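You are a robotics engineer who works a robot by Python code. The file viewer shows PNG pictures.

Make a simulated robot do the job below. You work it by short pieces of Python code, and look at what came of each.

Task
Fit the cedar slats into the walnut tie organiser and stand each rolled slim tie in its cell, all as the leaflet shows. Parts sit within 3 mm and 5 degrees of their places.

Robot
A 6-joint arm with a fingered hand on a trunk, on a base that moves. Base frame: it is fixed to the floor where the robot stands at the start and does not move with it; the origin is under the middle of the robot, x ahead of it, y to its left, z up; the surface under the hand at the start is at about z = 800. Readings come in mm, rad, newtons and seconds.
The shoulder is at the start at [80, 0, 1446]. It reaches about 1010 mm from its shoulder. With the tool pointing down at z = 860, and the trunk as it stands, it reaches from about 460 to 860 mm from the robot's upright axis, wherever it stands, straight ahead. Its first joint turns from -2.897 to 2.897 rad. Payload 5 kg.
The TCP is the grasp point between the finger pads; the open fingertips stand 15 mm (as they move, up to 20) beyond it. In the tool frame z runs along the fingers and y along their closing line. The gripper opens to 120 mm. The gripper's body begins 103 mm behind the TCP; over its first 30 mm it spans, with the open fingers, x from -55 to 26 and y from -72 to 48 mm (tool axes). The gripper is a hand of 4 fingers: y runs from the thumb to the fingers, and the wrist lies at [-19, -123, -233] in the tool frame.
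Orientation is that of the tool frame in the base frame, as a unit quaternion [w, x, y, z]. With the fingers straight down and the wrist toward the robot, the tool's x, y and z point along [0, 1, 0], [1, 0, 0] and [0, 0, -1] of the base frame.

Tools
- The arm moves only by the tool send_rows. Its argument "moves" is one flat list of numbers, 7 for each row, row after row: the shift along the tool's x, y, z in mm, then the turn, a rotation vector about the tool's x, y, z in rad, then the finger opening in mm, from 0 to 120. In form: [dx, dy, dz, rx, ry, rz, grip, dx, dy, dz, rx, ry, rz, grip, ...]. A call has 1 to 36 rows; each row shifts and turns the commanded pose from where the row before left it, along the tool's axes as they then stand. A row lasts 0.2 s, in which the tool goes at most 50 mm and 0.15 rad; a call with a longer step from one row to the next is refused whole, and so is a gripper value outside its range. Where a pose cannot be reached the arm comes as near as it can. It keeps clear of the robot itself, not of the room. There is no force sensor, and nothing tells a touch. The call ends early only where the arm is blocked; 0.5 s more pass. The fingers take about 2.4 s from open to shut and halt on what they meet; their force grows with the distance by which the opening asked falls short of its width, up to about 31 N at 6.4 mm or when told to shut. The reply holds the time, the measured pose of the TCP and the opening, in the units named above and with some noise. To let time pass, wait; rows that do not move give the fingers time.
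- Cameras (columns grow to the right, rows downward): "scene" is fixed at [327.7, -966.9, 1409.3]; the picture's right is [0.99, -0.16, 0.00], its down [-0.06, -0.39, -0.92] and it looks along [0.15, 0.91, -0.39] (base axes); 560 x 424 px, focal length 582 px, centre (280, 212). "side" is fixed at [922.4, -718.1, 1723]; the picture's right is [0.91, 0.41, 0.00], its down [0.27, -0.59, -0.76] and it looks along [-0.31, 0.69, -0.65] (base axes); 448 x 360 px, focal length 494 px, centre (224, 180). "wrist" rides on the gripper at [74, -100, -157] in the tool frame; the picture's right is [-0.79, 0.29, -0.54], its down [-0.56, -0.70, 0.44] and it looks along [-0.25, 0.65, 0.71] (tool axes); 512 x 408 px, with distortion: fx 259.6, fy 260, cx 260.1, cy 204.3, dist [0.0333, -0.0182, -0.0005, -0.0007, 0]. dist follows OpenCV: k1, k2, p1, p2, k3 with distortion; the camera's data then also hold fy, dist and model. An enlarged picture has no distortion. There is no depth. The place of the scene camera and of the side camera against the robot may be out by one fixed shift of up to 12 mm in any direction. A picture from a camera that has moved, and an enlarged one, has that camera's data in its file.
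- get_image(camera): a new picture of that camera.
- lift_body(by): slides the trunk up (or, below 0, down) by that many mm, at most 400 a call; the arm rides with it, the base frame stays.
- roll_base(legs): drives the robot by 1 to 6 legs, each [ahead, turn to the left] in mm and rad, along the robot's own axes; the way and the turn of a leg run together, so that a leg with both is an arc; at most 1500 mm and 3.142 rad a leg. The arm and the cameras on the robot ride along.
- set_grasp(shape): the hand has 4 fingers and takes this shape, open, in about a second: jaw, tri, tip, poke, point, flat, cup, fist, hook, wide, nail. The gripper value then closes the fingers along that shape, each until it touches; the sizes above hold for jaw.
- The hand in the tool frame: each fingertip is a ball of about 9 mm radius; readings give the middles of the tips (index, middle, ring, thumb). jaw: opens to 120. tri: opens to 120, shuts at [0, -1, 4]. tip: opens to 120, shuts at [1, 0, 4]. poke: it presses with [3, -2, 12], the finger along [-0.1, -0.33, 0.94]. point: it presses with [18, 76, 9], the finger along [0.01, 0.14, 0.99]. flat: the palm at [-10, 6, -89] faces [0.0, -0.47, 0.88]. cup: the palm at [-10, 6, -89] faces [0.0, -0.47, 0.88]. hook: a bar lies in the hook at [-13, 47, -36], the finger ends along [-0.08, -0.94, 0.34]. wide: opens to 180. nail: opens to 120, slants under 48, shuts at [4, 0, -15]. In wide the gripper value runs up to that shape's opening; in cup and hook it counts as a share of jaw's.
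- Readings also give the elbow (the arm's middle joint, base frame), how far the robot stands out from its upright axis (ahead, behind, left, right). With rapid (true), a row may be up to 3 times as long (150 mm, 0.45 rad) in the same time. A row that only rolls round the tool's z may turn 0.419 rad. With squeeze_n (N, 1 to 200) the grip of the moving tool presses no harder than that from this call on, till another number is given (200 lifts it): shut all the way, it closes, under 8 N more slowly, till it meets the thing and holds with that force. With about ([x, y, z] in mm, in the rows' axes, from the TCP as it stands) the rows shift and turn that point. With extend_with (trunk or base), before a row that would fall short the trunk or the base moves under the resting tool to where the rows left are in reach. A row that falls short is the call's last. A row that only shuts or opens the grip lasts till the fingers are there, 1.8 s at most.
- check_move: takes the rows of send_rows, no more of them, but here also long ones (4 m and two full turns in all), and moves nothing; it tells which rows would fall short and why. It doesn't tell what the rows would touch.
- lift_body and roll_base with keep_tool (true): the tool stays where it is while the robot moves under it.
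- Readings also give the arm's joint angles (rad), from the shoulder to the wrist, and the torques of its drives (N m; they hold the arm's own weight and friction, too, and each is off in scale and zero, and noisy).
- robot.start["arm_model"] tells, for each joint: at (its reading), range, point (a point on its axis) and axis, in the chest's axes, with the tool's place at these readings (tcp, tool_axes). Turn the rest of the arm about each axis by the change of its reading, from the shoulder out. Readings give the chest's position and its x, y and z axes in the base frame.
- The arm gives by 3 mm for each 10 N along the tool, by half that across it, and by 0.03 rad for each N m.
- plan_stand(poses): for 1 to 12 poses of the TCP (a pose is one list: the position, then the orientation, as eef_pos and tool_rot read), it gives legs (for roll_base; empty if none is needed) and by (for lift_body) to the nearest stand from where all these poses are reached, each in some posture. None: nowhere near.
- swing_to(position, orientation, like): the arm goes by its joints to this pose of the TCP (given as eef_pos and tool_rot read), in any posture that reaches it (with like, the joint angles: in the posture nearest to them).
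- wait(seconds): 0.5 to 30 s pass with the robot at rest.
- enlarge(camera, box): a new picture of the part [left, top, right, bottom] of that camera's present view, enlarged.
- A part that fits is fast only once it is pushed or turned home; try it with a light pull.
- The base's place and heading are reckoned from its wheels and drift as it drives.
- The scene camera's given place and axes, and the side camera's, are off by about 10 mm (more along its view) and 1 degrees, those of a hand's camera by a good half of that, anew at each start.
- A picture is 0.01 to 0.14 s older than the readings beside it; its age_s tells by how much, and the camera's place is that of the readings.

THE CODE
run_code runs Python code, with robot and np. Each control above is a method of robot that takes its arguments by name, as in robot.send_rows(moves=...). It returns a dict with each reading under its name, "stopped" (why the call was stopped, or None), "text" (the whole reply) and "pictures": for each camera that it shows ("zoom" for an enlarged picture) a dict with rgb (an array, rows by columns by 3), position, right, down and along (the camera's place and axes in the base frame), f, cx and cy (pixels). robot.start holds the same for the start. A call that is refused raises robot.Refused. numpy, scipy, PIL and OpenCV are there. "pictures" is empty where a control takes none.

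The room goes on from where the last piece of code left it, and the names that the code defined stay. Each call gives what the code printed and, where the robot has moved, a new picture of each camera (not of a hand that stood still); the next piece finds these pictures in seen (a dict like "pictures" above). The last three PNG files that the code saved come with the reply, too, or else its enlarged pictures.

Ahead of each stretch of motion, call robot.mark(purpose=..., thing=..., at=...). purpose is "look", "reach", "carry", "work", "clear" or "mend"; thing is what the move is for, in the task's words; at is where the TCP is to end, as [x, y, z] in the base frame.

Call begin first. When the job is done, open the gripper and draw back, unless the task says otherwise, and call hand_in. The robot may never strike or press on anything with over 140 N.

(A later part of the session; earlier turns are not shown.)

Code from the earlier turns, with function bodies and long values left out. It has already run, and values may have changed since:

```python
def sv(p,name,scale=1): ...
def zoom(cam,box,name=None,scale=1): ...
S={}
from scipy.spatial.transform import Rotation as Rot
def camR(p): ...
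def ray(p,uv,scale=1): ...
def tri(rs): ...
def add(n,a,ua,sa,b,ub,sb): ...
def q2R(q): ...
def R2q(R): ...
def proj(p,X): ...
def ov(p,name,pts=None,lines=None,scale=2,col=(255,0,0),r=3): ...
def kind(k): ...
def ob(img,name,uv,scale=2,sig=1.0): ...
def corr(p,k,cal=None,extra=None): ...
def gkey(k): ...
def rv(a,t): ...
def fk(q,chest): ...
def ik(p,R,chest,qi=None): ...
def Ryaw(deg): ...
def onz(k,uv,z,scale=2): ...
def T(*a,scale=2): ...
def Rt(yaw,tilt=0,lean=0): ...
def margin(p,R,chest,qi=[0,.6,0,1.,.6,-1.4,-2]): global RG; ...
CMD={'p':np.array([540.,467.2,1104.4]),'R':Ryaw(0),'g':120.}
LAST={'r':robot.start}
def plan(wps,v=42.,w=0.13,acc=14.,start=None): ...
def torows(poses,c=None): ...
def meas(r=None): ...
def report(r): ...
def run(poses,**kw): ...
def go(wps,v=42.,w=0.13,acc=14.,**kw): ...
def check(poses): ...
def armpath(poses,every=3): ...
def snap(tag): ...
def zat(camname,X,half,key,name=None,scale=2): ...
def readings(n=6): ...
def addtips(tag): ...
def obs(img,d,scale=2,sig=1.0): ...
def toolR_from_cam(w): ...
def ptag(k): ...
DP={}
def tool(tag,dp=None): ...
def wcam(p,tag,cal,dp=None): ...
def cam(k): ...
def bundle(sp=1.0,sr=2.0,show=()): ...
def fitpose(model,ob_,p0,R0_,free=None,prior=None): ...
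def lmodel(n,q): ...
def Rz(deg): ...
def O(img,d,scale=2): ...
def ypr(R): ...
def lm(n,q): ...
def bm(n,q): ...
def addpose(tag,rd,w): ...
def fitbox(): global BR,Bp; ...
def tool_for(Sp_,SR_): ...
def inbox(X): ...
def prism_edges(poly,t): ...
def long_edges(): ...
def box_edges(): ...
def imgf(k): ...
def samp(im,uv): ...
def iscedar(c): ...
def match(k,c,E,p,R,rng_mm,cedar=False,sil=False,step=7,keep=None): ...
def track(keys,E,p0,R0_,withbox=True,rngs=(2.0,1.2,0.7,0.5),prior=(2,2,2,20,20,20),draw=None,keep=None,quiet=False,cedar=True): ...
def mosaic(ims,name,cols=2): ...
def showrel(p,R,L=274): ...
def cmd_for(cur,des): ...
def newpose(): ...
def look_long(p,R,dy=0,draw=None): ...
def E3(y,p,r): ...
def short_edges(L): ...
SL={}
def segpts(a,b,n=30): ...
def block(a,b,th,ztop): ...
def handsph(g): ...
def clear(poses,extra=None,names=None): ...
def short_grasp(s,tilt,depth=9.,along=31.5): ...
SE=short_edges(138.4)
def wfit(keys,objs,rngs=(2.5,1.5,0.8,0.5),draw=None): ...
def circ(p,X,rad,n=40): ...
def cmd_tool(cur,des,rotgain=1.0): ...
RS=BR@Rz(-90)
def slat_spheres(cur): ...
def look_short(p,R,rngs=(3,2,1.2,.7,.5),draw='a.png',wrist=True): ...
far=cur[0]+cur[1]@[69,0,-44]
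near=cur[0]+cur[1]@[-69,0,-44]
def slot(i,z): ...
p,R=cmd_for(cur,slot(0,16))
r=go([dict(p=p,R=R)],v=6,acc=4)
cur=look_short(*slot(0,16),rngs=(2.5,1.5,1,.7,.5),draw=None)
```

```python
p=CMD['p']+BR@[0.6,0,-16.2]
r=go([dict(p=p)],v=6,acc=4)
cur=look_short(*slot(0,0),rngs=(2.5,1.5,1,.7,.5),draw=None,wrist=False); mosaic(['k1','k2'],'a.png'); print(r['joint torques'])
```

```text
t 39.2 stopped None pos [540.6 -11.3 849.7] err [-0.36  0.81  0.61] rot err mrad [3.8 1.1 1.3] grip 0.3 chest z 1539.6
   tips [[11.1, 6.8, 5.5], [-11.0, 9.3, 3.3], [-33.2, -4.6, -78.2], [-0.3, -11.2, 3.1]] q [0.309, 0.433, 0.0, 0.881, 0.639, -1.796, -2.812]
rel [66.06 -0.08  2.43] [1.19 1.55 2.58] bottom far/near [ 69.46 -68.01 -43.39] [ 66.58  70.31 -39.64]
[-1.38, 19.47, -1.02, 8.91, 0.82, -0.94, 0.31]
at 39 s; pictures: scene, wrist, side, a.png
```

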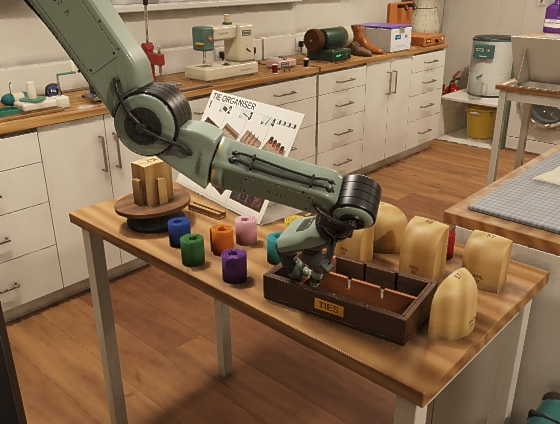

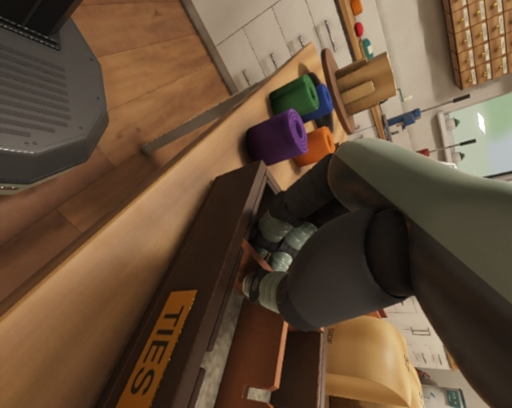

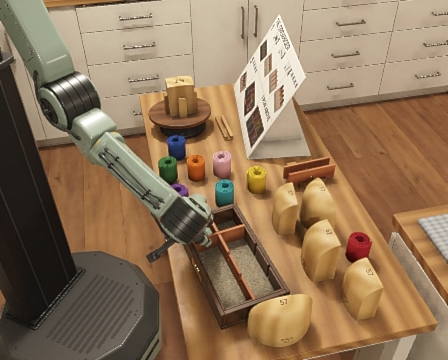

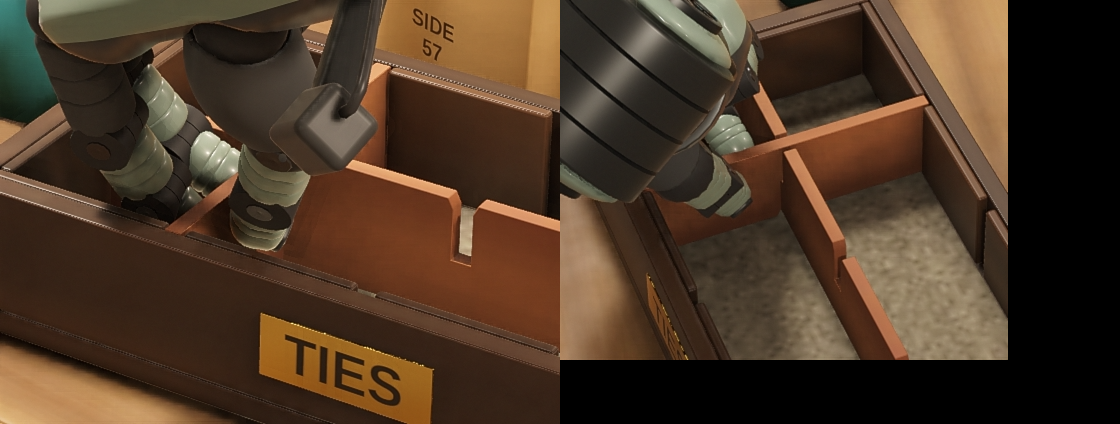

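```python
c0=slot(0,0)[0]
zat('scene',c0+RS@[69,0,0],16,'z1'); zat('side',c0+RS@[69,0,0],14,'z2'); zat('scene',c0+RS@[-69,0,0],16,'z3'); zat('wrist',c0+RS@[-69,0,0],30,'z4')
mosaic(['z1','z2','z3','z4'],'a.png')
Rrel=RS.T@CMD['R']; print(np.degrees(Rot.from_matrix(Rt(90,-25).T@Rrel).as_rotvec()))
dRh=Rrel@Rt(90,-25).T
for tl in(-25,-29,-33):
    for dz in(25,40,55):
        out=[]
        gp,gR=short_grasp('B',tl); out.append(margin(gp,gR,np.array([0.7,-0.3,1445.5+dz])))
        for z in(70,51,0):
            R=RS@dRh@Rt(90,tl); out.append(margin(slot(1,z)[0]+RS@[-31,0,-6],R,np.array([0.7,-0.3,1445.5+dz])))
        print('B',tl,dz,['X' if m[1]>1 else m[0][[3,5,6]].round(2) for m in out])
for tl in(-18,-22,-26):
    for dz in(-30,-15,0):
        out=[]
        gp,gR=short_grasp('C',tl); out.append(margin(gp,gR,np.array([0.7,-0.3,1445.5+dz])))
        for z in(70,51,0):
            R=RS@dRh@Rt(90,tl); out.append(margin(slot(2,z)[0]+RS@[-31,0,-6],R,np.array([0.7,-0.3,1445.5+dz])))
        print('C',tl,dz,['X' if m[1]>1 else m[0][[3,5,6]].round(2) for m in out])
```

```text
[-1.57  1.03  2.53]
B -25 25 [array([ 0.49, -1.27, -2.37]), array([ 1.11, -2.1 , -2.62]), array([ 1.05, -2.05, -2.66]), array([ 0.85, -1.91, -2.78])]
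B -25 40 [array([ 0.19, -1.15, -2.52]), array([ 1.07, -2.06, -2.65]), array([ 1.  , -2.01, -2.69]), array([ 0.77, -1.86, -2.81])]
B -25 55 ['X', array([ 1.01, -2.02, -2.68]), array([ 0.94, -1.97, -2.73]), array([ 0.67, -1.81, -2.85])]
B -29 25 [array([ 0.62, -1.28, -2.39]), array([ 1.13, -2.08, -2.66]), array([ 1.07, -2.04, -2.7 ]), array([ 0.86, -1.91, -2.82])]
B -29 40 [array([ 0.49, -1.22, -2.46]), array([ 1.08, -2.05, -2.69]), array([ 1.01, -2.  , -2.73]), array([ 0.78, -1.86, -2.86])]
B -29 55 ['X', array([ 1.03, -2.01, -2.73]), array([ 0.96, -1.96, -2.77]), array([ 0.69, -1.81, -2.9 ])]
B -33 25 [array([ 0.7 , -1.27, -2.43]), array([ 1.14, -2.07, -2.7 ]), array([ 1.08, -2.03, -2.74]), array([ 0.87, -1.9 , -2.87])]
B -33 40 [array([ 0.6 , -1.22, -2.49]), array([ 1.09, -2.03, -2.73]), array([ 1.02, -1.99, -2.78]), array([ 0.79, -1.85, -2.91])]
B -33 55 [array([ 0.44, -1.15, -2.58]), array([ 1.04, -2.  , -2.77]), array([ 0.96, -1.95, -2.82]), array([ 0.7 , -1.8 , -2.96])]
C -18 -30 [array([ 0.45, -1.42, -2.25]), array([ 0.83, -2.12, -2.62]), array([ 0.76, -2.07, -2.66]), array([ 0.47, -1.88, -2.78])]
C -18 -15 ['X', array([ 0.78, -2.08, -2.65]), array([ 0.7 , -2.03, -2.69]), array([ 0.19, -1.73, -2.87])]
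C -18 0 ['X', array([ 0.71, -2.04, -2.68]), array([ 0.62, -1.97, -2.72]), 'X']
C -22 -30 [array([ 0.63, -1.45, -2.25]), array([ 0.87, -2.12, -2.64]), array([ 0.8 , -2.07, -2.68]), array([ 0.54, -1.9 , -2.81])]
C -22 -15 [array([ 0.52, -1.39, -2.3 ]), array([ 0.82, -2.08, -2.67]), array([ 0.74, -2.03, -2.72]), array([ 0.39, -1.81, -2.87])]
C -22 0 [array([ 0.34, -1.31, -2.38]), array([ 0.76, -2.04, -2.71]), array([ 0.67, -1.98, -2.75]), 'X']
C -26 -30 [array([ 0.74, -1.44, -2.27]), array([ 0.9 , -2.11, -2.67]), array([ 0.83, -2.06, -2.71]), array([ 0.58, -1.91, -2.84])]
C -26 -15 [array([ 0.66, -1.4 , -2.32]), array([ 0.85, -2.07, -2.7 ]), array([ 0.77, -2.02, -2.75]), array([ 0.46, -1.84, -2.9 ])]
C -26 0 [array([ 0.55, -1.35, -2.37]), array([ 0.79, -2.04, -2.74]), array([ 0.71, -1.98, -2.79]), 'X']
at 39 s; pictures: a.png
```

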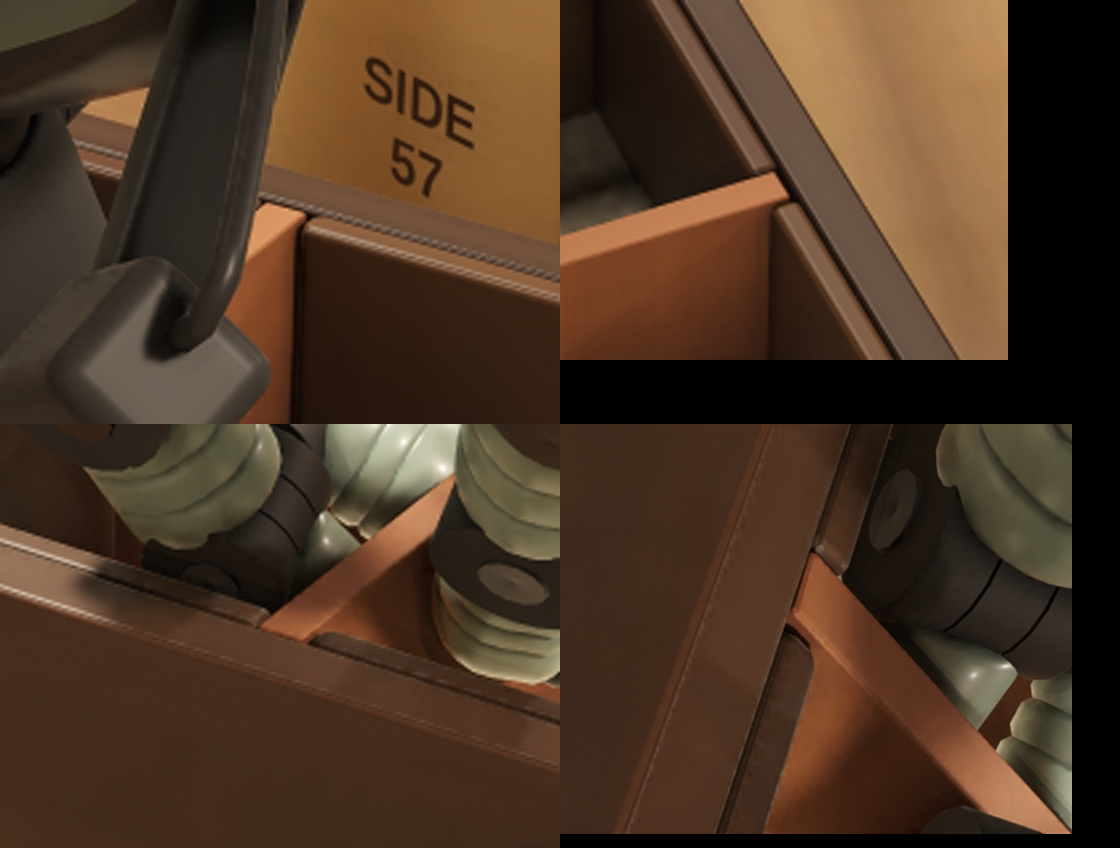

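```python
p0=CMD['p'].copy()
robot.mark(purpose='clear',thing='short cedar slat',at=list(map(float,p0+[0,0,40])))
r=run([(p0,CMD['R'],12.)])
gp,gR=short_grasp('B',-25); gR=Rz(-1.0)@gR; hov=gp-36*gR[:,2]
path=plan([dict(p=p0+[0,0,48],v=22,r=20),dict(p=[575,170,945],R=Rt(126,-25),r=80),dict(p=hov+[0,0,84],R=gR)],v=45)
clear(path); check(path)
```

```text
t 40.7 stopped None pos [540.9 -11.1 847.9] err [-0.06  1.01 -1.19] rot err mrad [1.3 2.2 1.1] grip 11.9 chest z 1539.6
   tips [[12.4, 15.3, 4.5], [-11.8, 15.4, 4.0], [-33.6, -6.9, -67.6], [-0.1, -16.6, 4.1]] q [0.309, 0.436, 0.0, 0.874, 0.637, -1.792, -2.812]
clearance {'leaflet': (46, 12)}
13 rows: every row is in reach
fingertips at the last pose, as now bent (base frame): [[622.0, 339.0, 951.0], [637.0, 352.0, 962.0], [644.0, 329.0, 1037.0], [650.0, 322.0, 957.0]]
at 41 s; pictures: scene, wrist, side
```

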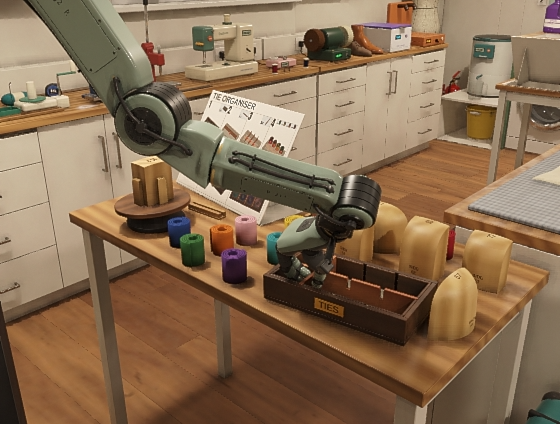

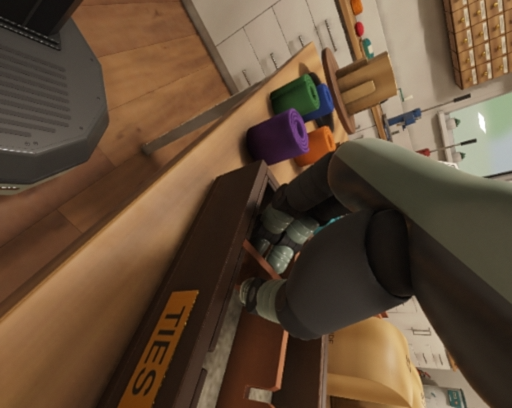

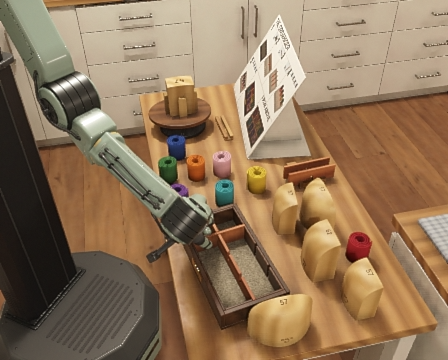

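```python
_handsph=handsph
def handsph(g): return np.r_[_handsph(g),[[74,-100,-157,24],[60,-105,-185,18]]]
robot.mark(purpose='reach',thing='short cedar slat',at=list(map(float,gp)))
clear([(hov+[0,0,z],gR,12) for z in(84,40,0)]+[(gp,gR,12)])
r=run(path)
r=robot.lift_body(by=-84); CMD['p']=CMD['p']+[0,0,-84]; report(r)
def look_rack(names,draw='a.png'):
    t=newpose(); DP[t]=np.array([1,1,0.5,4,10,0.])
    cc=SL[names[0]][0]+[0,0,-10]
    zat('scene',cc,42,'k1'); zat('side',cc,40,'k2'); S['k5']=zoom('wrist',[130,230,350,405])
    for s in names:
        o=SL[s]; SL[s]=track(['k1','k2'],SE,*o,rngs=(2.5,1.5,1,.7,.5),prior=(2,2,0.3,20,20,30)); print(s,SL[s][0],SL[s][0]-o[0],ypr(SL[s][1]))
    tp,tR=wfit(['k5'],[(SE,*SL[s],dict(cedar=True)) for s in names],draw=draw)
    print('true-cmd',tp-CMD['p'],Rot.from_matrix(tR@CMD['R'].T).as_rotvec()*1000)
    c,Rs=SL[names[0]]; ts=(tp+np.array(LAST['r']['fingertips'])@tR.T-c)@Rz(ypr(Rs)[0]); print('tips in slat frame',ts[[0,1,3]].round(1).tolist())
    return tp,tR,ts
tp,tR,ts=look_rack('BC')
```

```text
clearance {'leaflet': (46, 0), 'p1': (50, 3), 'p4': (58, 3)}
t 43.7 stopped None pos [639.5 332.4 960.6] err [ 1.11 -0.56 -0.6 ] rot err mrad [-0.7  0.4 -6.2] grip 12.4 chest z 1539.6
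   tips [[12.4, 15.3, 4.5], [-11.8, 15.4, 4.0], [-32.5, -8.3, -66.5], [-0.1, -16.6, 4.1]] q [-0.312, 0.618, 0.0, 0.916, 0.761, -1.461, -2.166]
t 45.4 stopped None pos [638.  331.1 877.9] err [-0.39 -1.86  0.7 ] rot err mrad [ 1.6 -1.4 -3.5] grip 12.4 chest z 1459.1
   tips [[12.4, 15.3, 4.5], [-11.8, 15.4, 4.0], [-32.5, -8.3, -66.5], [-0.1, -16.6, 4.1]] q [-0.311, 0.618, 0.0, 0.911, 0.763, -1.456, -2.173]
k1 90/104 k2 84/88 | sd [0.05 0.16 0.1  2.56 2.08 0.91] dp 
B [674.   363.38 850.26] [ 0.39 -0.37 -0.14] [42.   -0.18  0.92]
k1 100/111 k2 117/125 | sd [0.05 0.15 0.09 1.77 1.49 0.73] dp 
C [696.71 338.19 850.43] [ 0.56 -0.28  0.16] [42.    0.09  0.32]
wfit 174 186 [ 1.31  1.25 -0.23  1.13  6.75  0.77]
true-cmd [0.48 0.6  0.58] [ 4.06  5.44 -2.44]
tips in slat frame [[-55.0, 17.0, 18.3], [-33.2, 16.4, 29.0], [-44.7, -15.3, 23.7]]
at 45 s; pictures: scene, wrist, side, a.png
```

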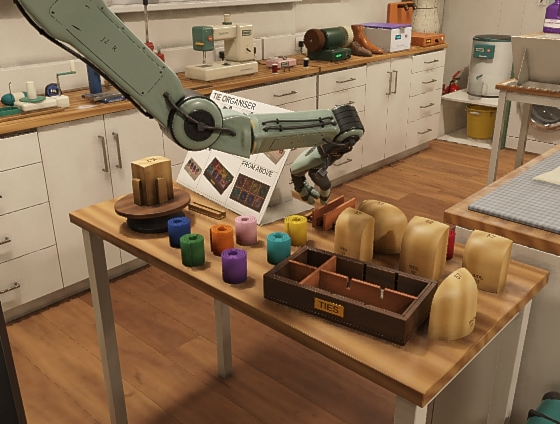

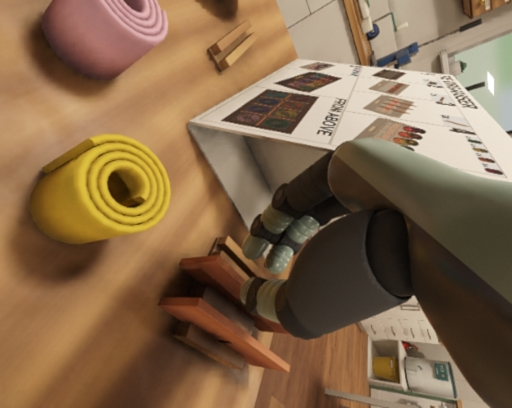

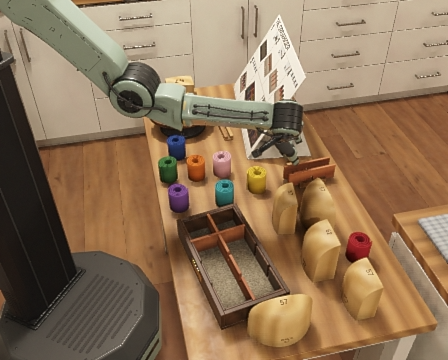

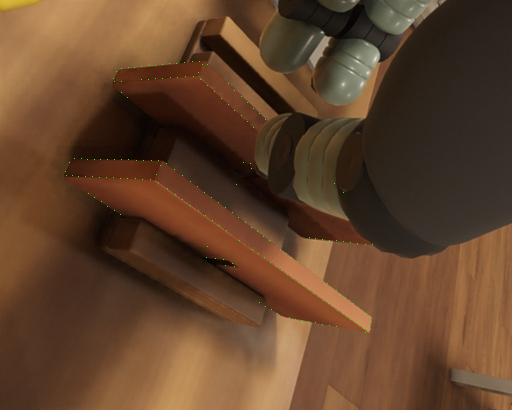

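```python
gp,gR=short_grasp('B',-25); gR=Rz(-1.0)@gR; gp=gp+1.3*gR[:,1]
p,R=cmd_tool((tp,tR),(gp,gR),0.3)
r=go([dict(p=p-24*gR[:,2],R=R,r=5),dict(p=p,R=R)],v=12,acc=6)
tp,tR,ts=look_rack('BC',draw=None); mosaic(['k1','k5'],'a.png')
ok=ts[1,2]<-3.5 and abs(ts[0,1]+ts[3,1])<5
if ok:
    r=run([(CMD['p'],CMD['R'],0.)],squeeze_n=22)
    robot.mark(purpose='carry',thing='short cedar slat',at=[641.,-104.,850.])
    pg=CMD['p'].copy(); pm=meas()[0]
    r=go([dict(p=pg+[0,0,18],v=9,r=8),dict(p=pg+[-17,-19,62],v=28)])
    t=newpose(); mv=meas()[0]-pm; c,Rs=SL['B']
    zat('scene',c+mv+[0,0,-15],40,'k1'); zat('side',c+mv+[0,0,-15],38,'k2')
    cur=track(['k1','k2'],SE,c+mv+[-0.5,0.5,0.5],Rz(42.5)@E3(0,0,-2),rngs=(4,2.5,1.5,.8,.5),prior=(3,3,3,40,40,40),draw='a.png'); print(cur[0],ypr(cur[1]))
```

```text
t 46.7 stopped None pos [649.5 344.1 845.1] err [0.3  1.46 1.34] rot err mrad [ 1.7 -0.6 -0.7] grip 12.4 chest z 1459.1
   tips [[12.4, 15.3, 4.5], [-11.8, 15.4, 4.0], [-32.5, -8.3, -66.5], [-0.1, -16.6, 4.1]] q [-0.323, 0.726, 0.0, 0.609, 0.789, -1.316, -2.311]
k1 80/92 k2 74/78 | sd [0.05 0.16 0.1  2.42 2.08 0.87] dp 
B [673.97 363.39 850.36] [-0.03  0.    0.1 ] [41.99 -0.01  0.75]
k1 99/111 k2 112/119 | sd [0.05 0.15 0.09 1.71 1.47 0.75] dp 
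C [696.71 338.21 850.44] [0.   0.02 0.01] [42.    0.09  0.32]
wfit 201 216 [ 1.07  0.5  -0.53  1.8   4.97  0.66]
true-cmd [0.77 2.02 0.08] [6.06 5.39 2.53]
tips in slat frame [[-39.4, 17.7, -15.7], [-17.7, 17.3, -5.1], [-28.9, -14.5, -10.3]]
t 48.0 stopped None pos [649.3 343.9 845. ] err [0.1  1.26 1.24] rot err mrad [ 1.7 -0.6 -0.7] grip 1.1 chest z 1459.0
   tips [[12.0, 10.3, 5.3], [-12.1, 11.1, 4.1], [-32.7, -7.9, -71.1], [0.0, -9.1, 2.8]] q [-0.323, 0.724, 0.0, 0.611, 0.787, -1.316, -2.309]
t 49.6 stopped None pos [633.6 323.1 904.7] err [ 1.4  -0.54 -1.06] rot err mrad [ 4.2 -1.7 -0.4] grip 0.8 chest z 1459.1
   tips [[12.0, 10.3, 5.3], [-12.1, 11.1, 4.1], [-33.3, -5.8, -77.9], [0.0, -9.1, 2.8]] q [-0.3, 0.581, 0.0, 1.056, 0.757, -1.548, -2.114]
k1 124/141 k2 117/128 | sd [0.04 0.11 0.06 1.64 1.32 0.64] dp 
[654.18 345.92 911.8 ] [42.33  0.28 -4.98]
at 50 s; pictures: scene, wrist, side, a.png
```

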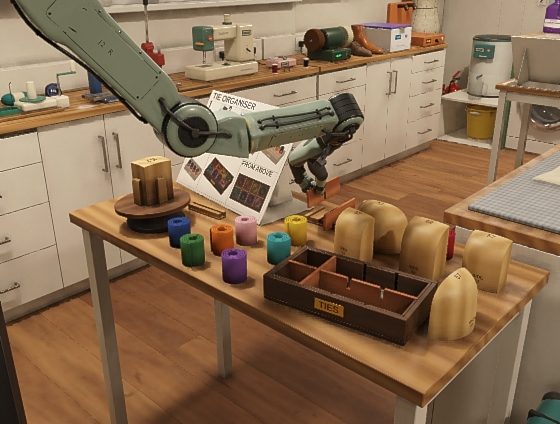

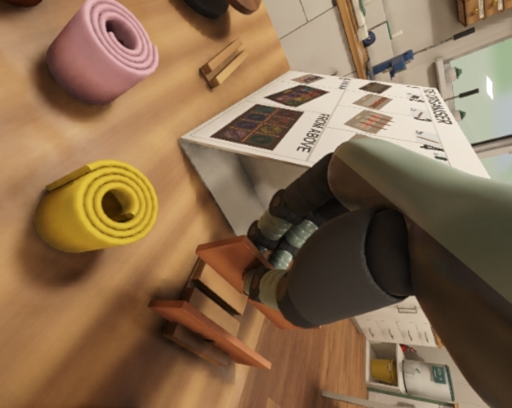

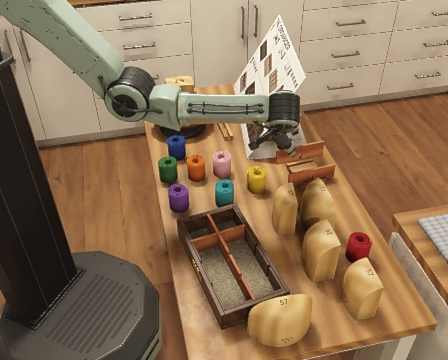

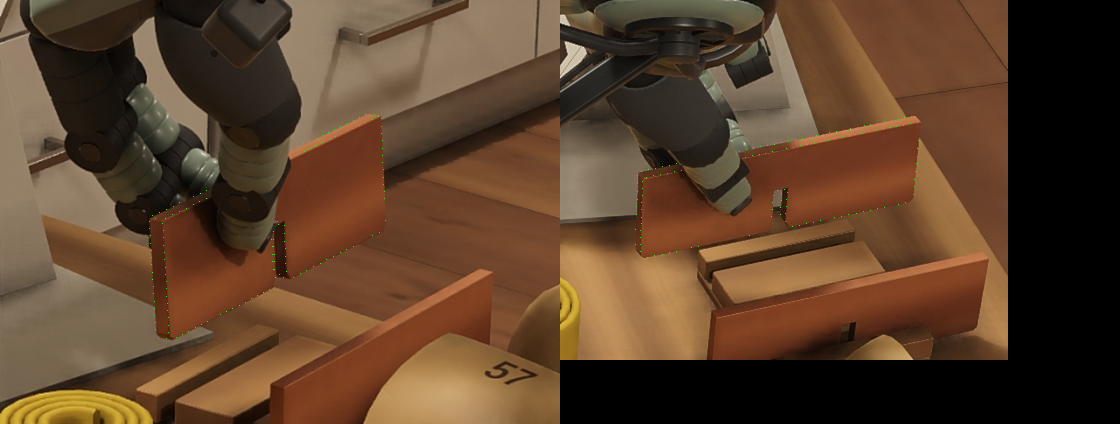

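```python
for i in (1,2):
    for z in(75,52,30,0):
        p,R=cmd_for(cur,slot(i,z))
        print(i,z,[ (dz,'X' if m[1]>1 else m[0][[3,5,6]].round(2).tolist()) for dz in((13,40,60,80) if i==1 else (-40,-20,0,13)) for m in [margin(p,R,np.array([0.7,-0.3,1445.5+dz]))]])
sp=slat_spheres(cur); p,R=cmd_for(cur,slot(2,52))
path=plan([dict(p=[570,200,940],R=Rt(120,-25),r=70),dict(p=[585,20,932],R=Rt(118,-25),r=70),dict(p=p+[-10,18,20],R=R,r=18),dict(p=p,R=R,v=16)],v=45)
clear(path,sp); armpath(path,2); check(path)
```

```text
1 75 [(13, [1.1, -2.13, -2.59]), (40, [1.02, -2.07, -2.66]), (60, [0.94, -2.02, -2.71]), (80, [0.86, -1.97, -2.76])]
1 52 [(13, [1.03, -2.08, -2.65]), (40, [0.93, -2.01, -2.71]), (60, [0.84, -1.96, -2.76]), (80, [0.74, -1.89, -2.82])]
1 30 [(13, [0.95, -2.03, -2.7]), (40, [0.83, -1.95, -2.77]), (60, [0.72, -1.89, -2.82]), (80, [0.58, -1.81, -2.89])]
1 0 [(13, [0.82, -1.94, -2.78]), (40, [0.66, -1.85, -2.85]), (60, [0.48, -1.75, -2.92]), (80, 'X')]
2 75 [(-40, [0.86, -2.14, -2.65]), (-20, [0.79, -2.09, -2.7]), (0, [0.7, -2.04, -2.75]), (13, [0.64, -1.99, -2.79])]
2 52 [(-40, [0.78, -2.08, -2.71]), (-20, [0.69, -2.03, -2.76]), (0, [0.58, -1.96, -2.82]), (13, [0.48, -1.9, -2.86])]
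2 30 [(-40, [0.68, -2.02, -2.76]), (-20, [0.56, -1.95, -2.82]), (0, [0.37, -1.85, -2.9]), (13, 'X')]
2 0 [(-40, [0.49, -1.91, -2.86]), (-20, 'X'), (0, 'X'), (13, 'X')]
clearance {'leaflet': (59, 0), 'p1': (7, 5), 'p4': (47, 4)}
0 [629. 317. 908.] 0 e 0.0 [-0.29  0.56  1.1   0.75 -1.56 -2.09] elb [ 319.   72. 1136.] wr [ 646.  171. 1127.]
2 [606. 272. 920.] 0 e 0.0 [-0.23  0.44  1.34  0.76 -1.65 -2.01] elb [ 282.   47. 1107.] wr [ 614.  125. 1140.]
4 [579. 195. 935.] 0 e 0.0 [-0.1   0.3   1.59  0.77 -1.75 -1.94] elb [ 237.   15. 1082.] wr [ 570.   48. 1155.]
6 [577. 111. 936.] 0 e 0.0 [ 0.07  0.29  1.61  0.8  -1.86 -2.04] elb [ 233.  -12. 1080.] wr [ 566.  -35. 1155.]
8 [588.  28. 932.] 0 e 0.0 [ 0.23  0.34  1.53  0.8  -1.93 -2.17] elb [ 247.  -41. 1088.] wr [ 574. -119. 1151.]
10 [616. -49. 925.] 0 e 13.4 [ 0.35  0.57  1.11  0.77 -2.01 -2.5 ] elb [ 316.  -87. 1137.] wr [ 638. -205. 1138.]
11 [627. -75. 923.] 0 e 13.4 [ 0.38  0.69  0.89  0.72 -2.01 -2.66] elb [ 347. -107. 1169.] wr [ 663. -232. 1132.]
12 [634. -90. 917.] 0 e 0.0 [ 0.39  0.77  0.72  0.68 -2.   -2.75] elb [ 366. -119. 1193.] wr [ 676. -247. 1125.]
14 [ 642. -104.  902.] 0 e 0.0 [ 0.41  0.88  0.45  0.63 -1.89 -2.87] elb [ 390. -135. 1229.] wr [ 684. -262. 1110.]
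15 rows: would fall short: row 11, 12 (row 11: joint 5 at its end (1 is at the shoulder); short by 30.0 mm and 0.087 rad; another posture of the arm reaches the last pose; with extend_with the robot looks for a place from which the rows are in reach)
fingertips at the last pose, as now bent (base frame): [[629.0, -104.0, 892.0], [643.0, -89.0, 903.0], [649.0, -116.0, 985.0], [649.0, -110.0, 898.0]]
at 50 s; pictures: scene, wrist, side
```

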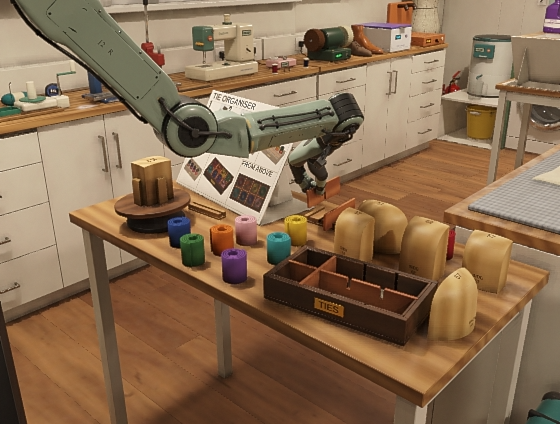

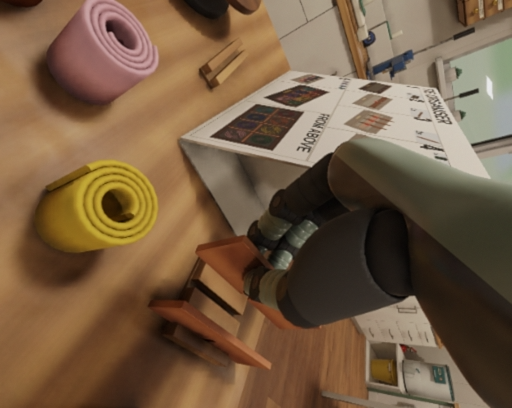

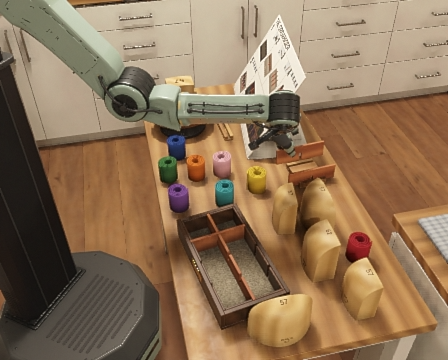

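```python
path=plan([dict(p=[565,205,958],R=Rt(120,-25),r=70),dict(p=[585,20,936],R=Rt(112,-25),r=70),dict(p=p+[-8,14,16],R=Rz(-7)@R,r=15),dict(p=p,R=R,v=14)],v=45)
clear(path,sp); rr=robot.check_move(moves=torows(path)); print(rr['text'][:200])
if 'every row' in rr['text']:
    r=run(path); cur=look_short(*slot(2,52))
```

```text
clearance {'leaflet': (59, 0), 'p1': (15, 5), 'p4': (56, 4)}
every row is in reach
fingertips at the last pose, as now bent (base frame): [[629.0, -104.0, 892.0], [643.0, -88.0, 903.0], [649.0, -115.0, 985.0], [649.0, -110.0, 898.0]]
t 53.2 stopped None pos [ 642.6 -104.2  901.8] err [ 0.4  -0.1  -0.11] rot err mrad [-0.4  3.8 -2.2] grip 0.7 chest z 1456.4
   tips [[12.0, 10.3, 5.3], [-12.1, 11.1, 4.1], [-33.3, -5.8, -77.9], [0.0, -9.1, 2.8]] q [0.408, 0.867, 0.0, 0.482, 0.637, -1.909, -2.852]
rel [-67.19  -0.12  53.  ] [-0.21 -0.32  0.21] bottom far/near [-67.28 -69.56   9.39] [-66.77  68.83   8.62]
wfit 275 302 [-0.22 -0.89  1.89  2.38  3.44  2.62]
k1 103/118 k2 99/102 k3 88/92 k3(box) 101/119 | sd [0.04 0.13 0.11 1.09 0.98 0.66] dp [-0.2 -1.   1.9  3.7  4.3  2. ]
rel [-67.21  -0.1   53.05] [-0.22 -0.34  0.18] bottom far/near [-67.34 -69.56   9.47] [-66.81  68.84   8.64]
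at 53 s; pictures: scene, wrist, side, a.png
```

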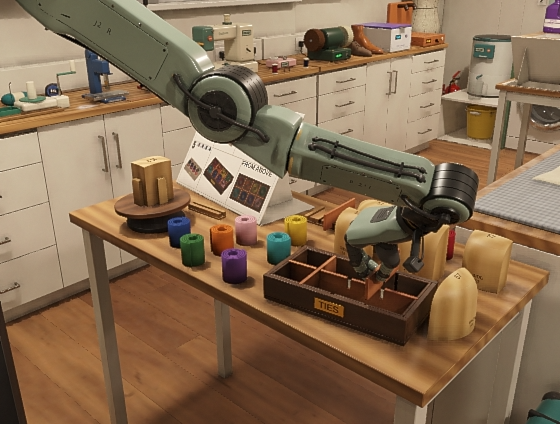

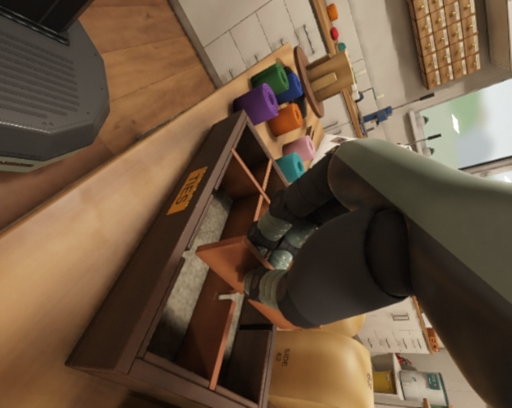

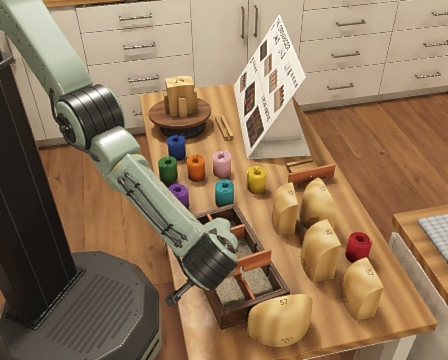

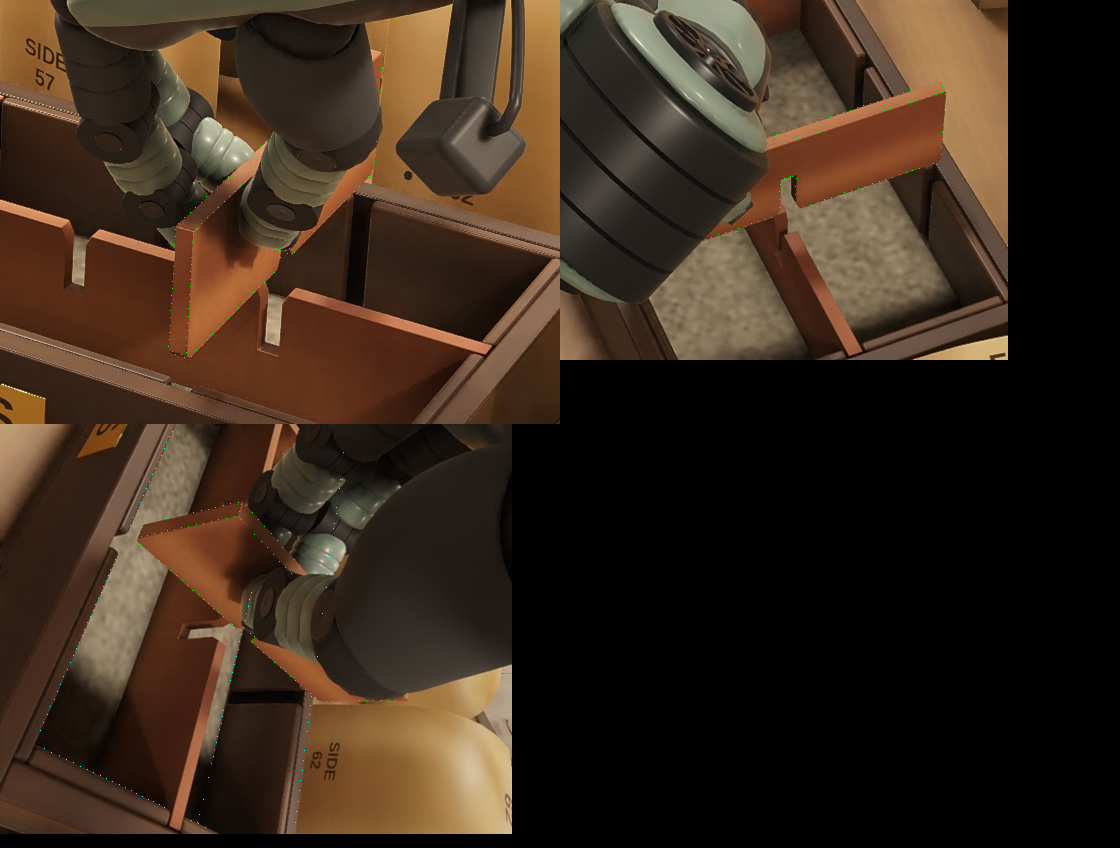

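```python
def spose(i,yb,zfar,pitch):
    """slat pose from the middle of its bottom edge (yb), the far end's height and the pitch (far end down)"""
    R=RS@E3(0,pitch,0); zb=zfar+69.2*np.sin(np.radians(pitch))
    return Bp+BR@[(68,0,-68)[i]+0.15,yb,zb]+R@[0,0,44],R
des=spose(2,0.7,2.0,1.2); p,R=cmd_for(cur,des)
r=go([dict(p=p,R=R)],v=5,acc=4)
cur=look_short(*des,rngs=(1.5,1,.7,.5),draw=None); mosaic(['k1','k2'],'a.png')
```

```text
t 54.1 stopped None pos [ 642.5 -103.7  896.6] err [-0.24  0.98 -0.56] rot err mrad [-0.7  3.7  4.7] grip 0.7 chest z 1456.5
   tips [[12.0, 10.3, 5.3], [-12.1, 11.1, 4.1], [-33.3, -5.8, -77.9], [0.0, -9.1, 2.8]] q [0.398, 0.897, 0.0, 0.41, 0.606, -1.874, -2.868]
rel [-67.27  -0.64  46.77] [ 0.26  1.19 -0.14] bottom far/near [-67.07 -68.91   1.34] [-67.69  69.46   4.21]
wfit 265 306 [ 0.54 -2.02  1.72  4.01  5.67  2.05]
k1 93/106 k2 90/94 k3 89/94 k3(box) 98/122 | sd [0.04 0.14 0.12 1.24 1.03 0.78] dp [ 0.6 -2.   1.7  4.3  5.6  1.5]
rel [-67.24  -0.63  46.74] [ 0.27  1.2  -0.19] bottom far/near [-67.06 -68.89   1.3 ] [-67.72  69.47   4.2 ]
at 54 s; pictures: scene, wrist, side, a.png
```

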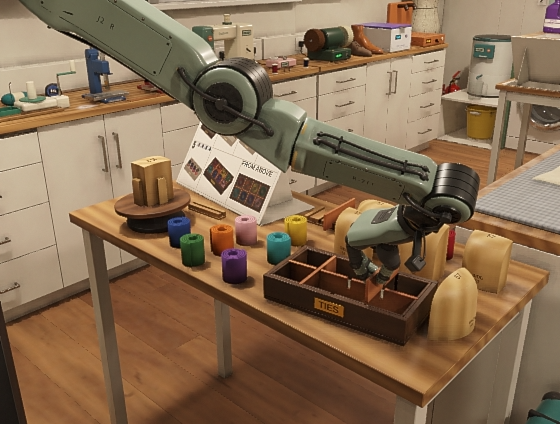

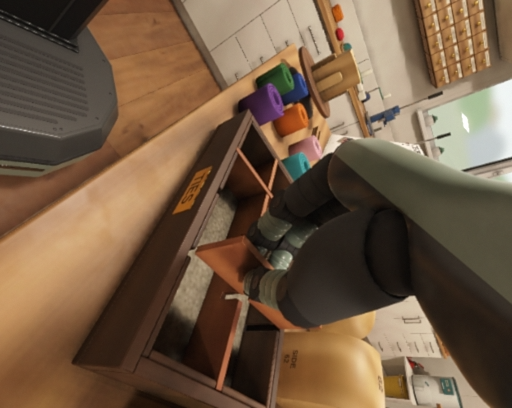

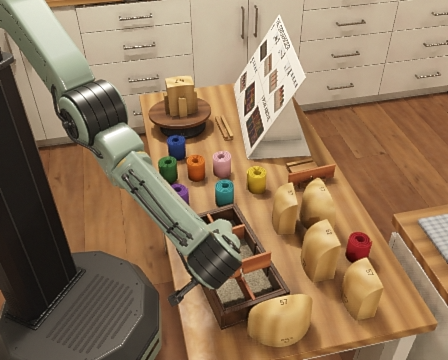

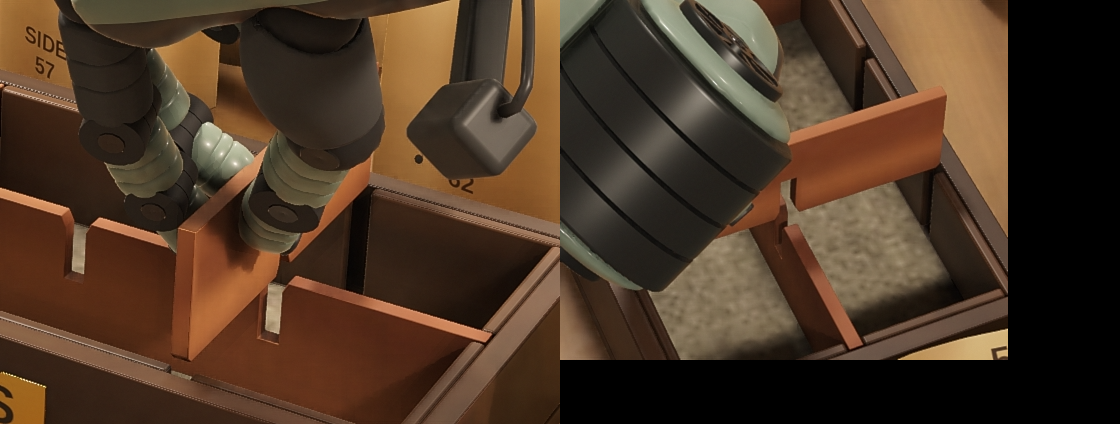

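```python
def enter(i,cur,zend=-9):
    ps=[spose(i,0.55,0.8,1.2),spose(i,0.55,-1,1.2),spose(i,0.55,-3.2,1.2),spose(i,0.0,-4.3,1.0),spose(i,0.0,-6.5,0.6),spose(i,0.1,zend,0.15)]
    return run([(*cmd_for(cur,d),0.) for d in ps]),ps[-1]
r,des=enter(2,cur)
cur=look_short(*des,rngs=(2.5,1.5,1,.7,.5),draw=None); mosaic(['k1','k2'],'a.png')
```

```text
t 55.7 stopped None pos [ 641.9 -105.6  888.5] err [-0.81 -0.26  3.5 ] rot err mrad [-6.6  5.6 -0.2] grip 1.0 chest z 1456.9
   tips [[10.1, 8.3, 4.8], [-10.5, 10.5, 4.6], [-33.3, -5.8, -77.9], [0.0, -9.1, 2.8]] q [0.407, 1.005, 0.0, 0.148, 0.595, -1.745, -2.964]
rel [-67.71   0.65  39.19] [-0.46  0.02  0.1 ] bottom far/near [-68.19 -68.53  -4.84] [-67.07  69.86  -4.79]
wfit 238 278 [-0.09 -0.77  1.22  3.83  6.18  4.38]
k1 85/101 k2 96/99 k3 83/90 k3(box) 88/110 | sd [0.04 0.16 0.15 1.3  1.17 0.94] dp [-0.1 -0.8  1.2  3.8  5.2  3.3]
rel [-67.84   0.76  39.36] [-0.54 -0.09  0.11] bottom far/near [-68.41 -68.51  -4.52] [-67.1   69.88  -4.75]
at 56 s; pictures: scene, wrist, side, a.png
```

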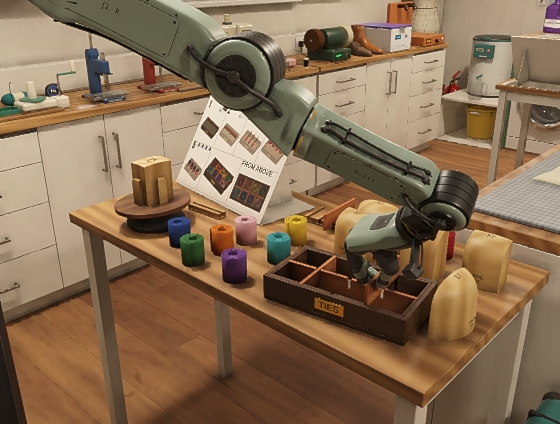

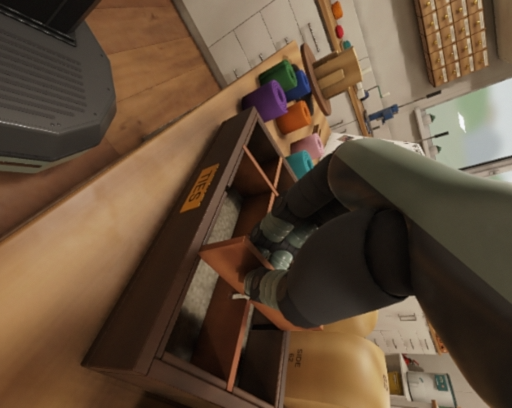

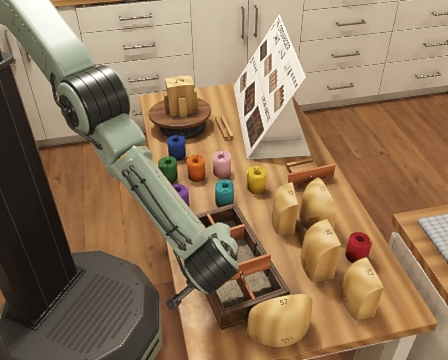

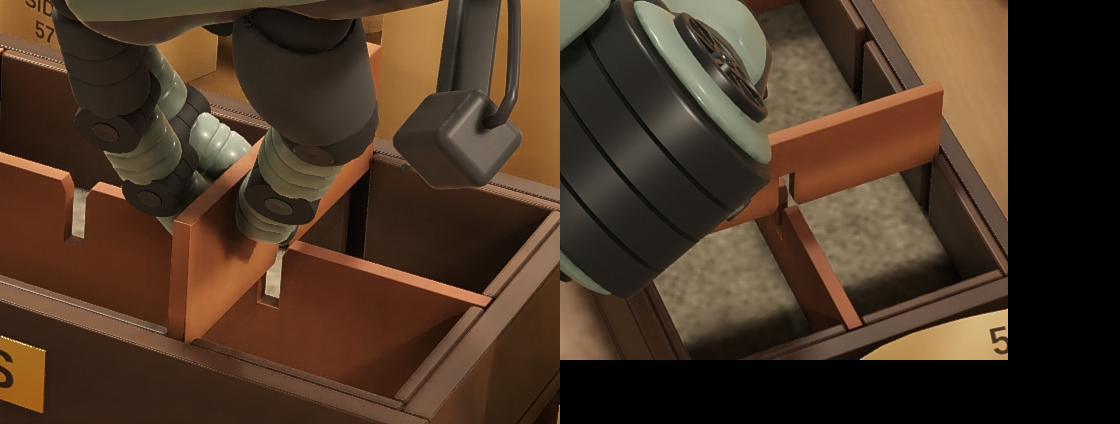

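```python
r=robot.lift_body(by=-22); CMD['p']=CMD['p']+[0,0,-22]; report(r)
cur=look_short(*slot(2,16),rngs=(3,2,1,.7,.5),draw=None); mosaic(['k1','k2'],'a.png')
```

```text
t 56.6 stopped None pos [ 642.2 -105.9  866.9] err [-0.51 -0.56  3.9 ] rot err mrad [-6.6  5.6 -0.2] grip 1.0 chest z 1434.8
   tips [[10.1, 8.3, 4.8], [-10.5, 10.5, 4.6], [-33.3, -5.8, -77.9], [0.0, -9.1, 2.8]] q [0.405, 1.004, 0.0, 0.152, 0.595, -1.749, -2.962]
rel [-67.07  -1.43  16.7 ] [0.1  0.68 0.59] bottom far/near [-66.5  -70.1  -28.12] [-66.74  68.29 -26.47]
wfit 165 186 [0.45 0.63 0.87 1.35 3.85 1.82]
k1 52/66 k2 85/86 k3 42/53 k3(box) 81/89 | sd [0.05 0.2  0.18 1.6  1.49 1.2 ] dp [0.5 0.7 0.8 3.2 5.7 2.5]
rel [-67.14  -1.26  16.8 ] [0.05 0.59 0.52] bottom far/near [-66.68 -70.01 -27.9 ] [-66.81  68.38 -26.48]
at 57 s; pictures: scene, wrist, side, a.png
```

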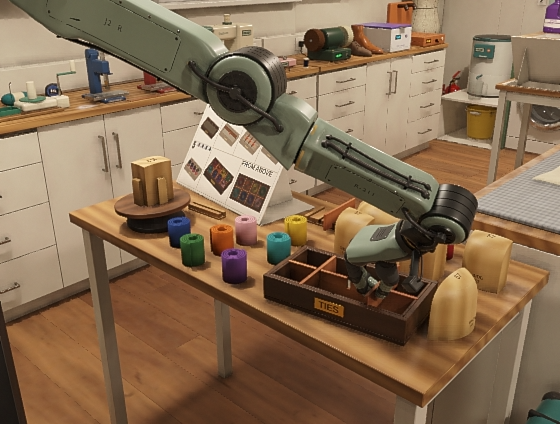

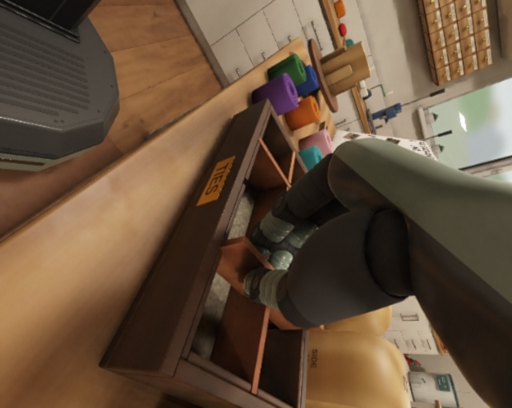

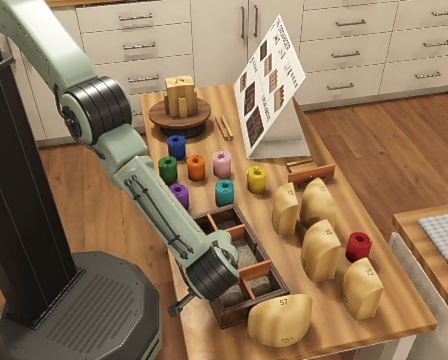

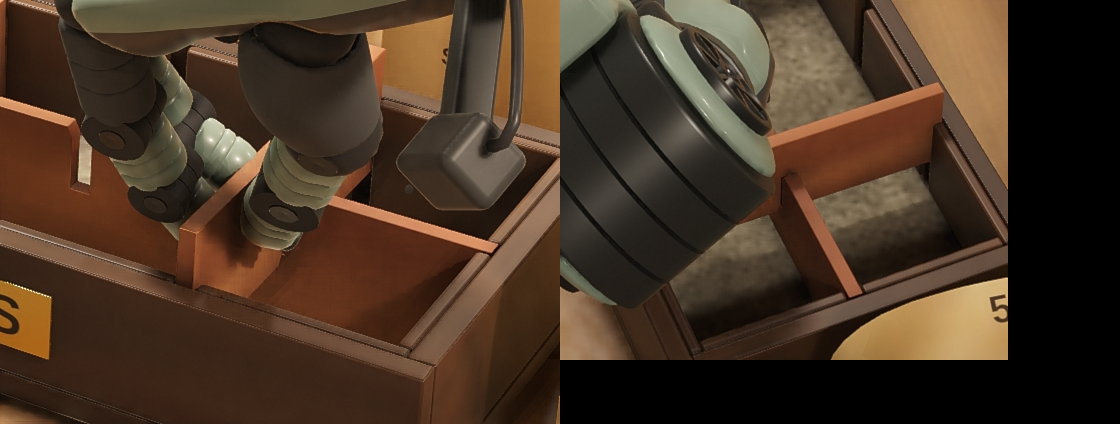

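```python
r=robot.lift_body(by=-16.7); CMD['p']=CMD['p']+[0,0,-16.7]; report(r)
def ends(i):
    c0=slot(i,0)[0]
    zat('scene',c0+RS@[69,0,0],16,'z1'); zat('side',c0+RS@[69,0,0],14,'z2'); zat('scene',c0+RS@[-69,0,0],16,'z3'); zat('wrist',c0+RS@[-69,0,0],30,'z4')
    mosaic(['z1','z2','z3','z4'],'a.png')
ends(2); print(r['joint torques'])
```

```text
t 57.6 stopped None pos [ 641.4 -104.9  849.5] err [-1.31  0.44  3.2 ] rot err mrad [-6.6  5.6 -0.2] grip 1.5 chest z 1417.7
   tips [[11.4, 9.1, 3.7], [-10.5, 10.5, 4.6], [-33.3, -5.8, -77.9], [0.0, -9.1, 2.8]] q [0.407, 1.005, 0.0, 0.147, 0.595, -1.745, -2.964]
[-1.24, 27.9, -0.87, 8.69, 1.02, -1.0, 0.42]
at 58 s; pictures: scene, wrist, side, a.png
```

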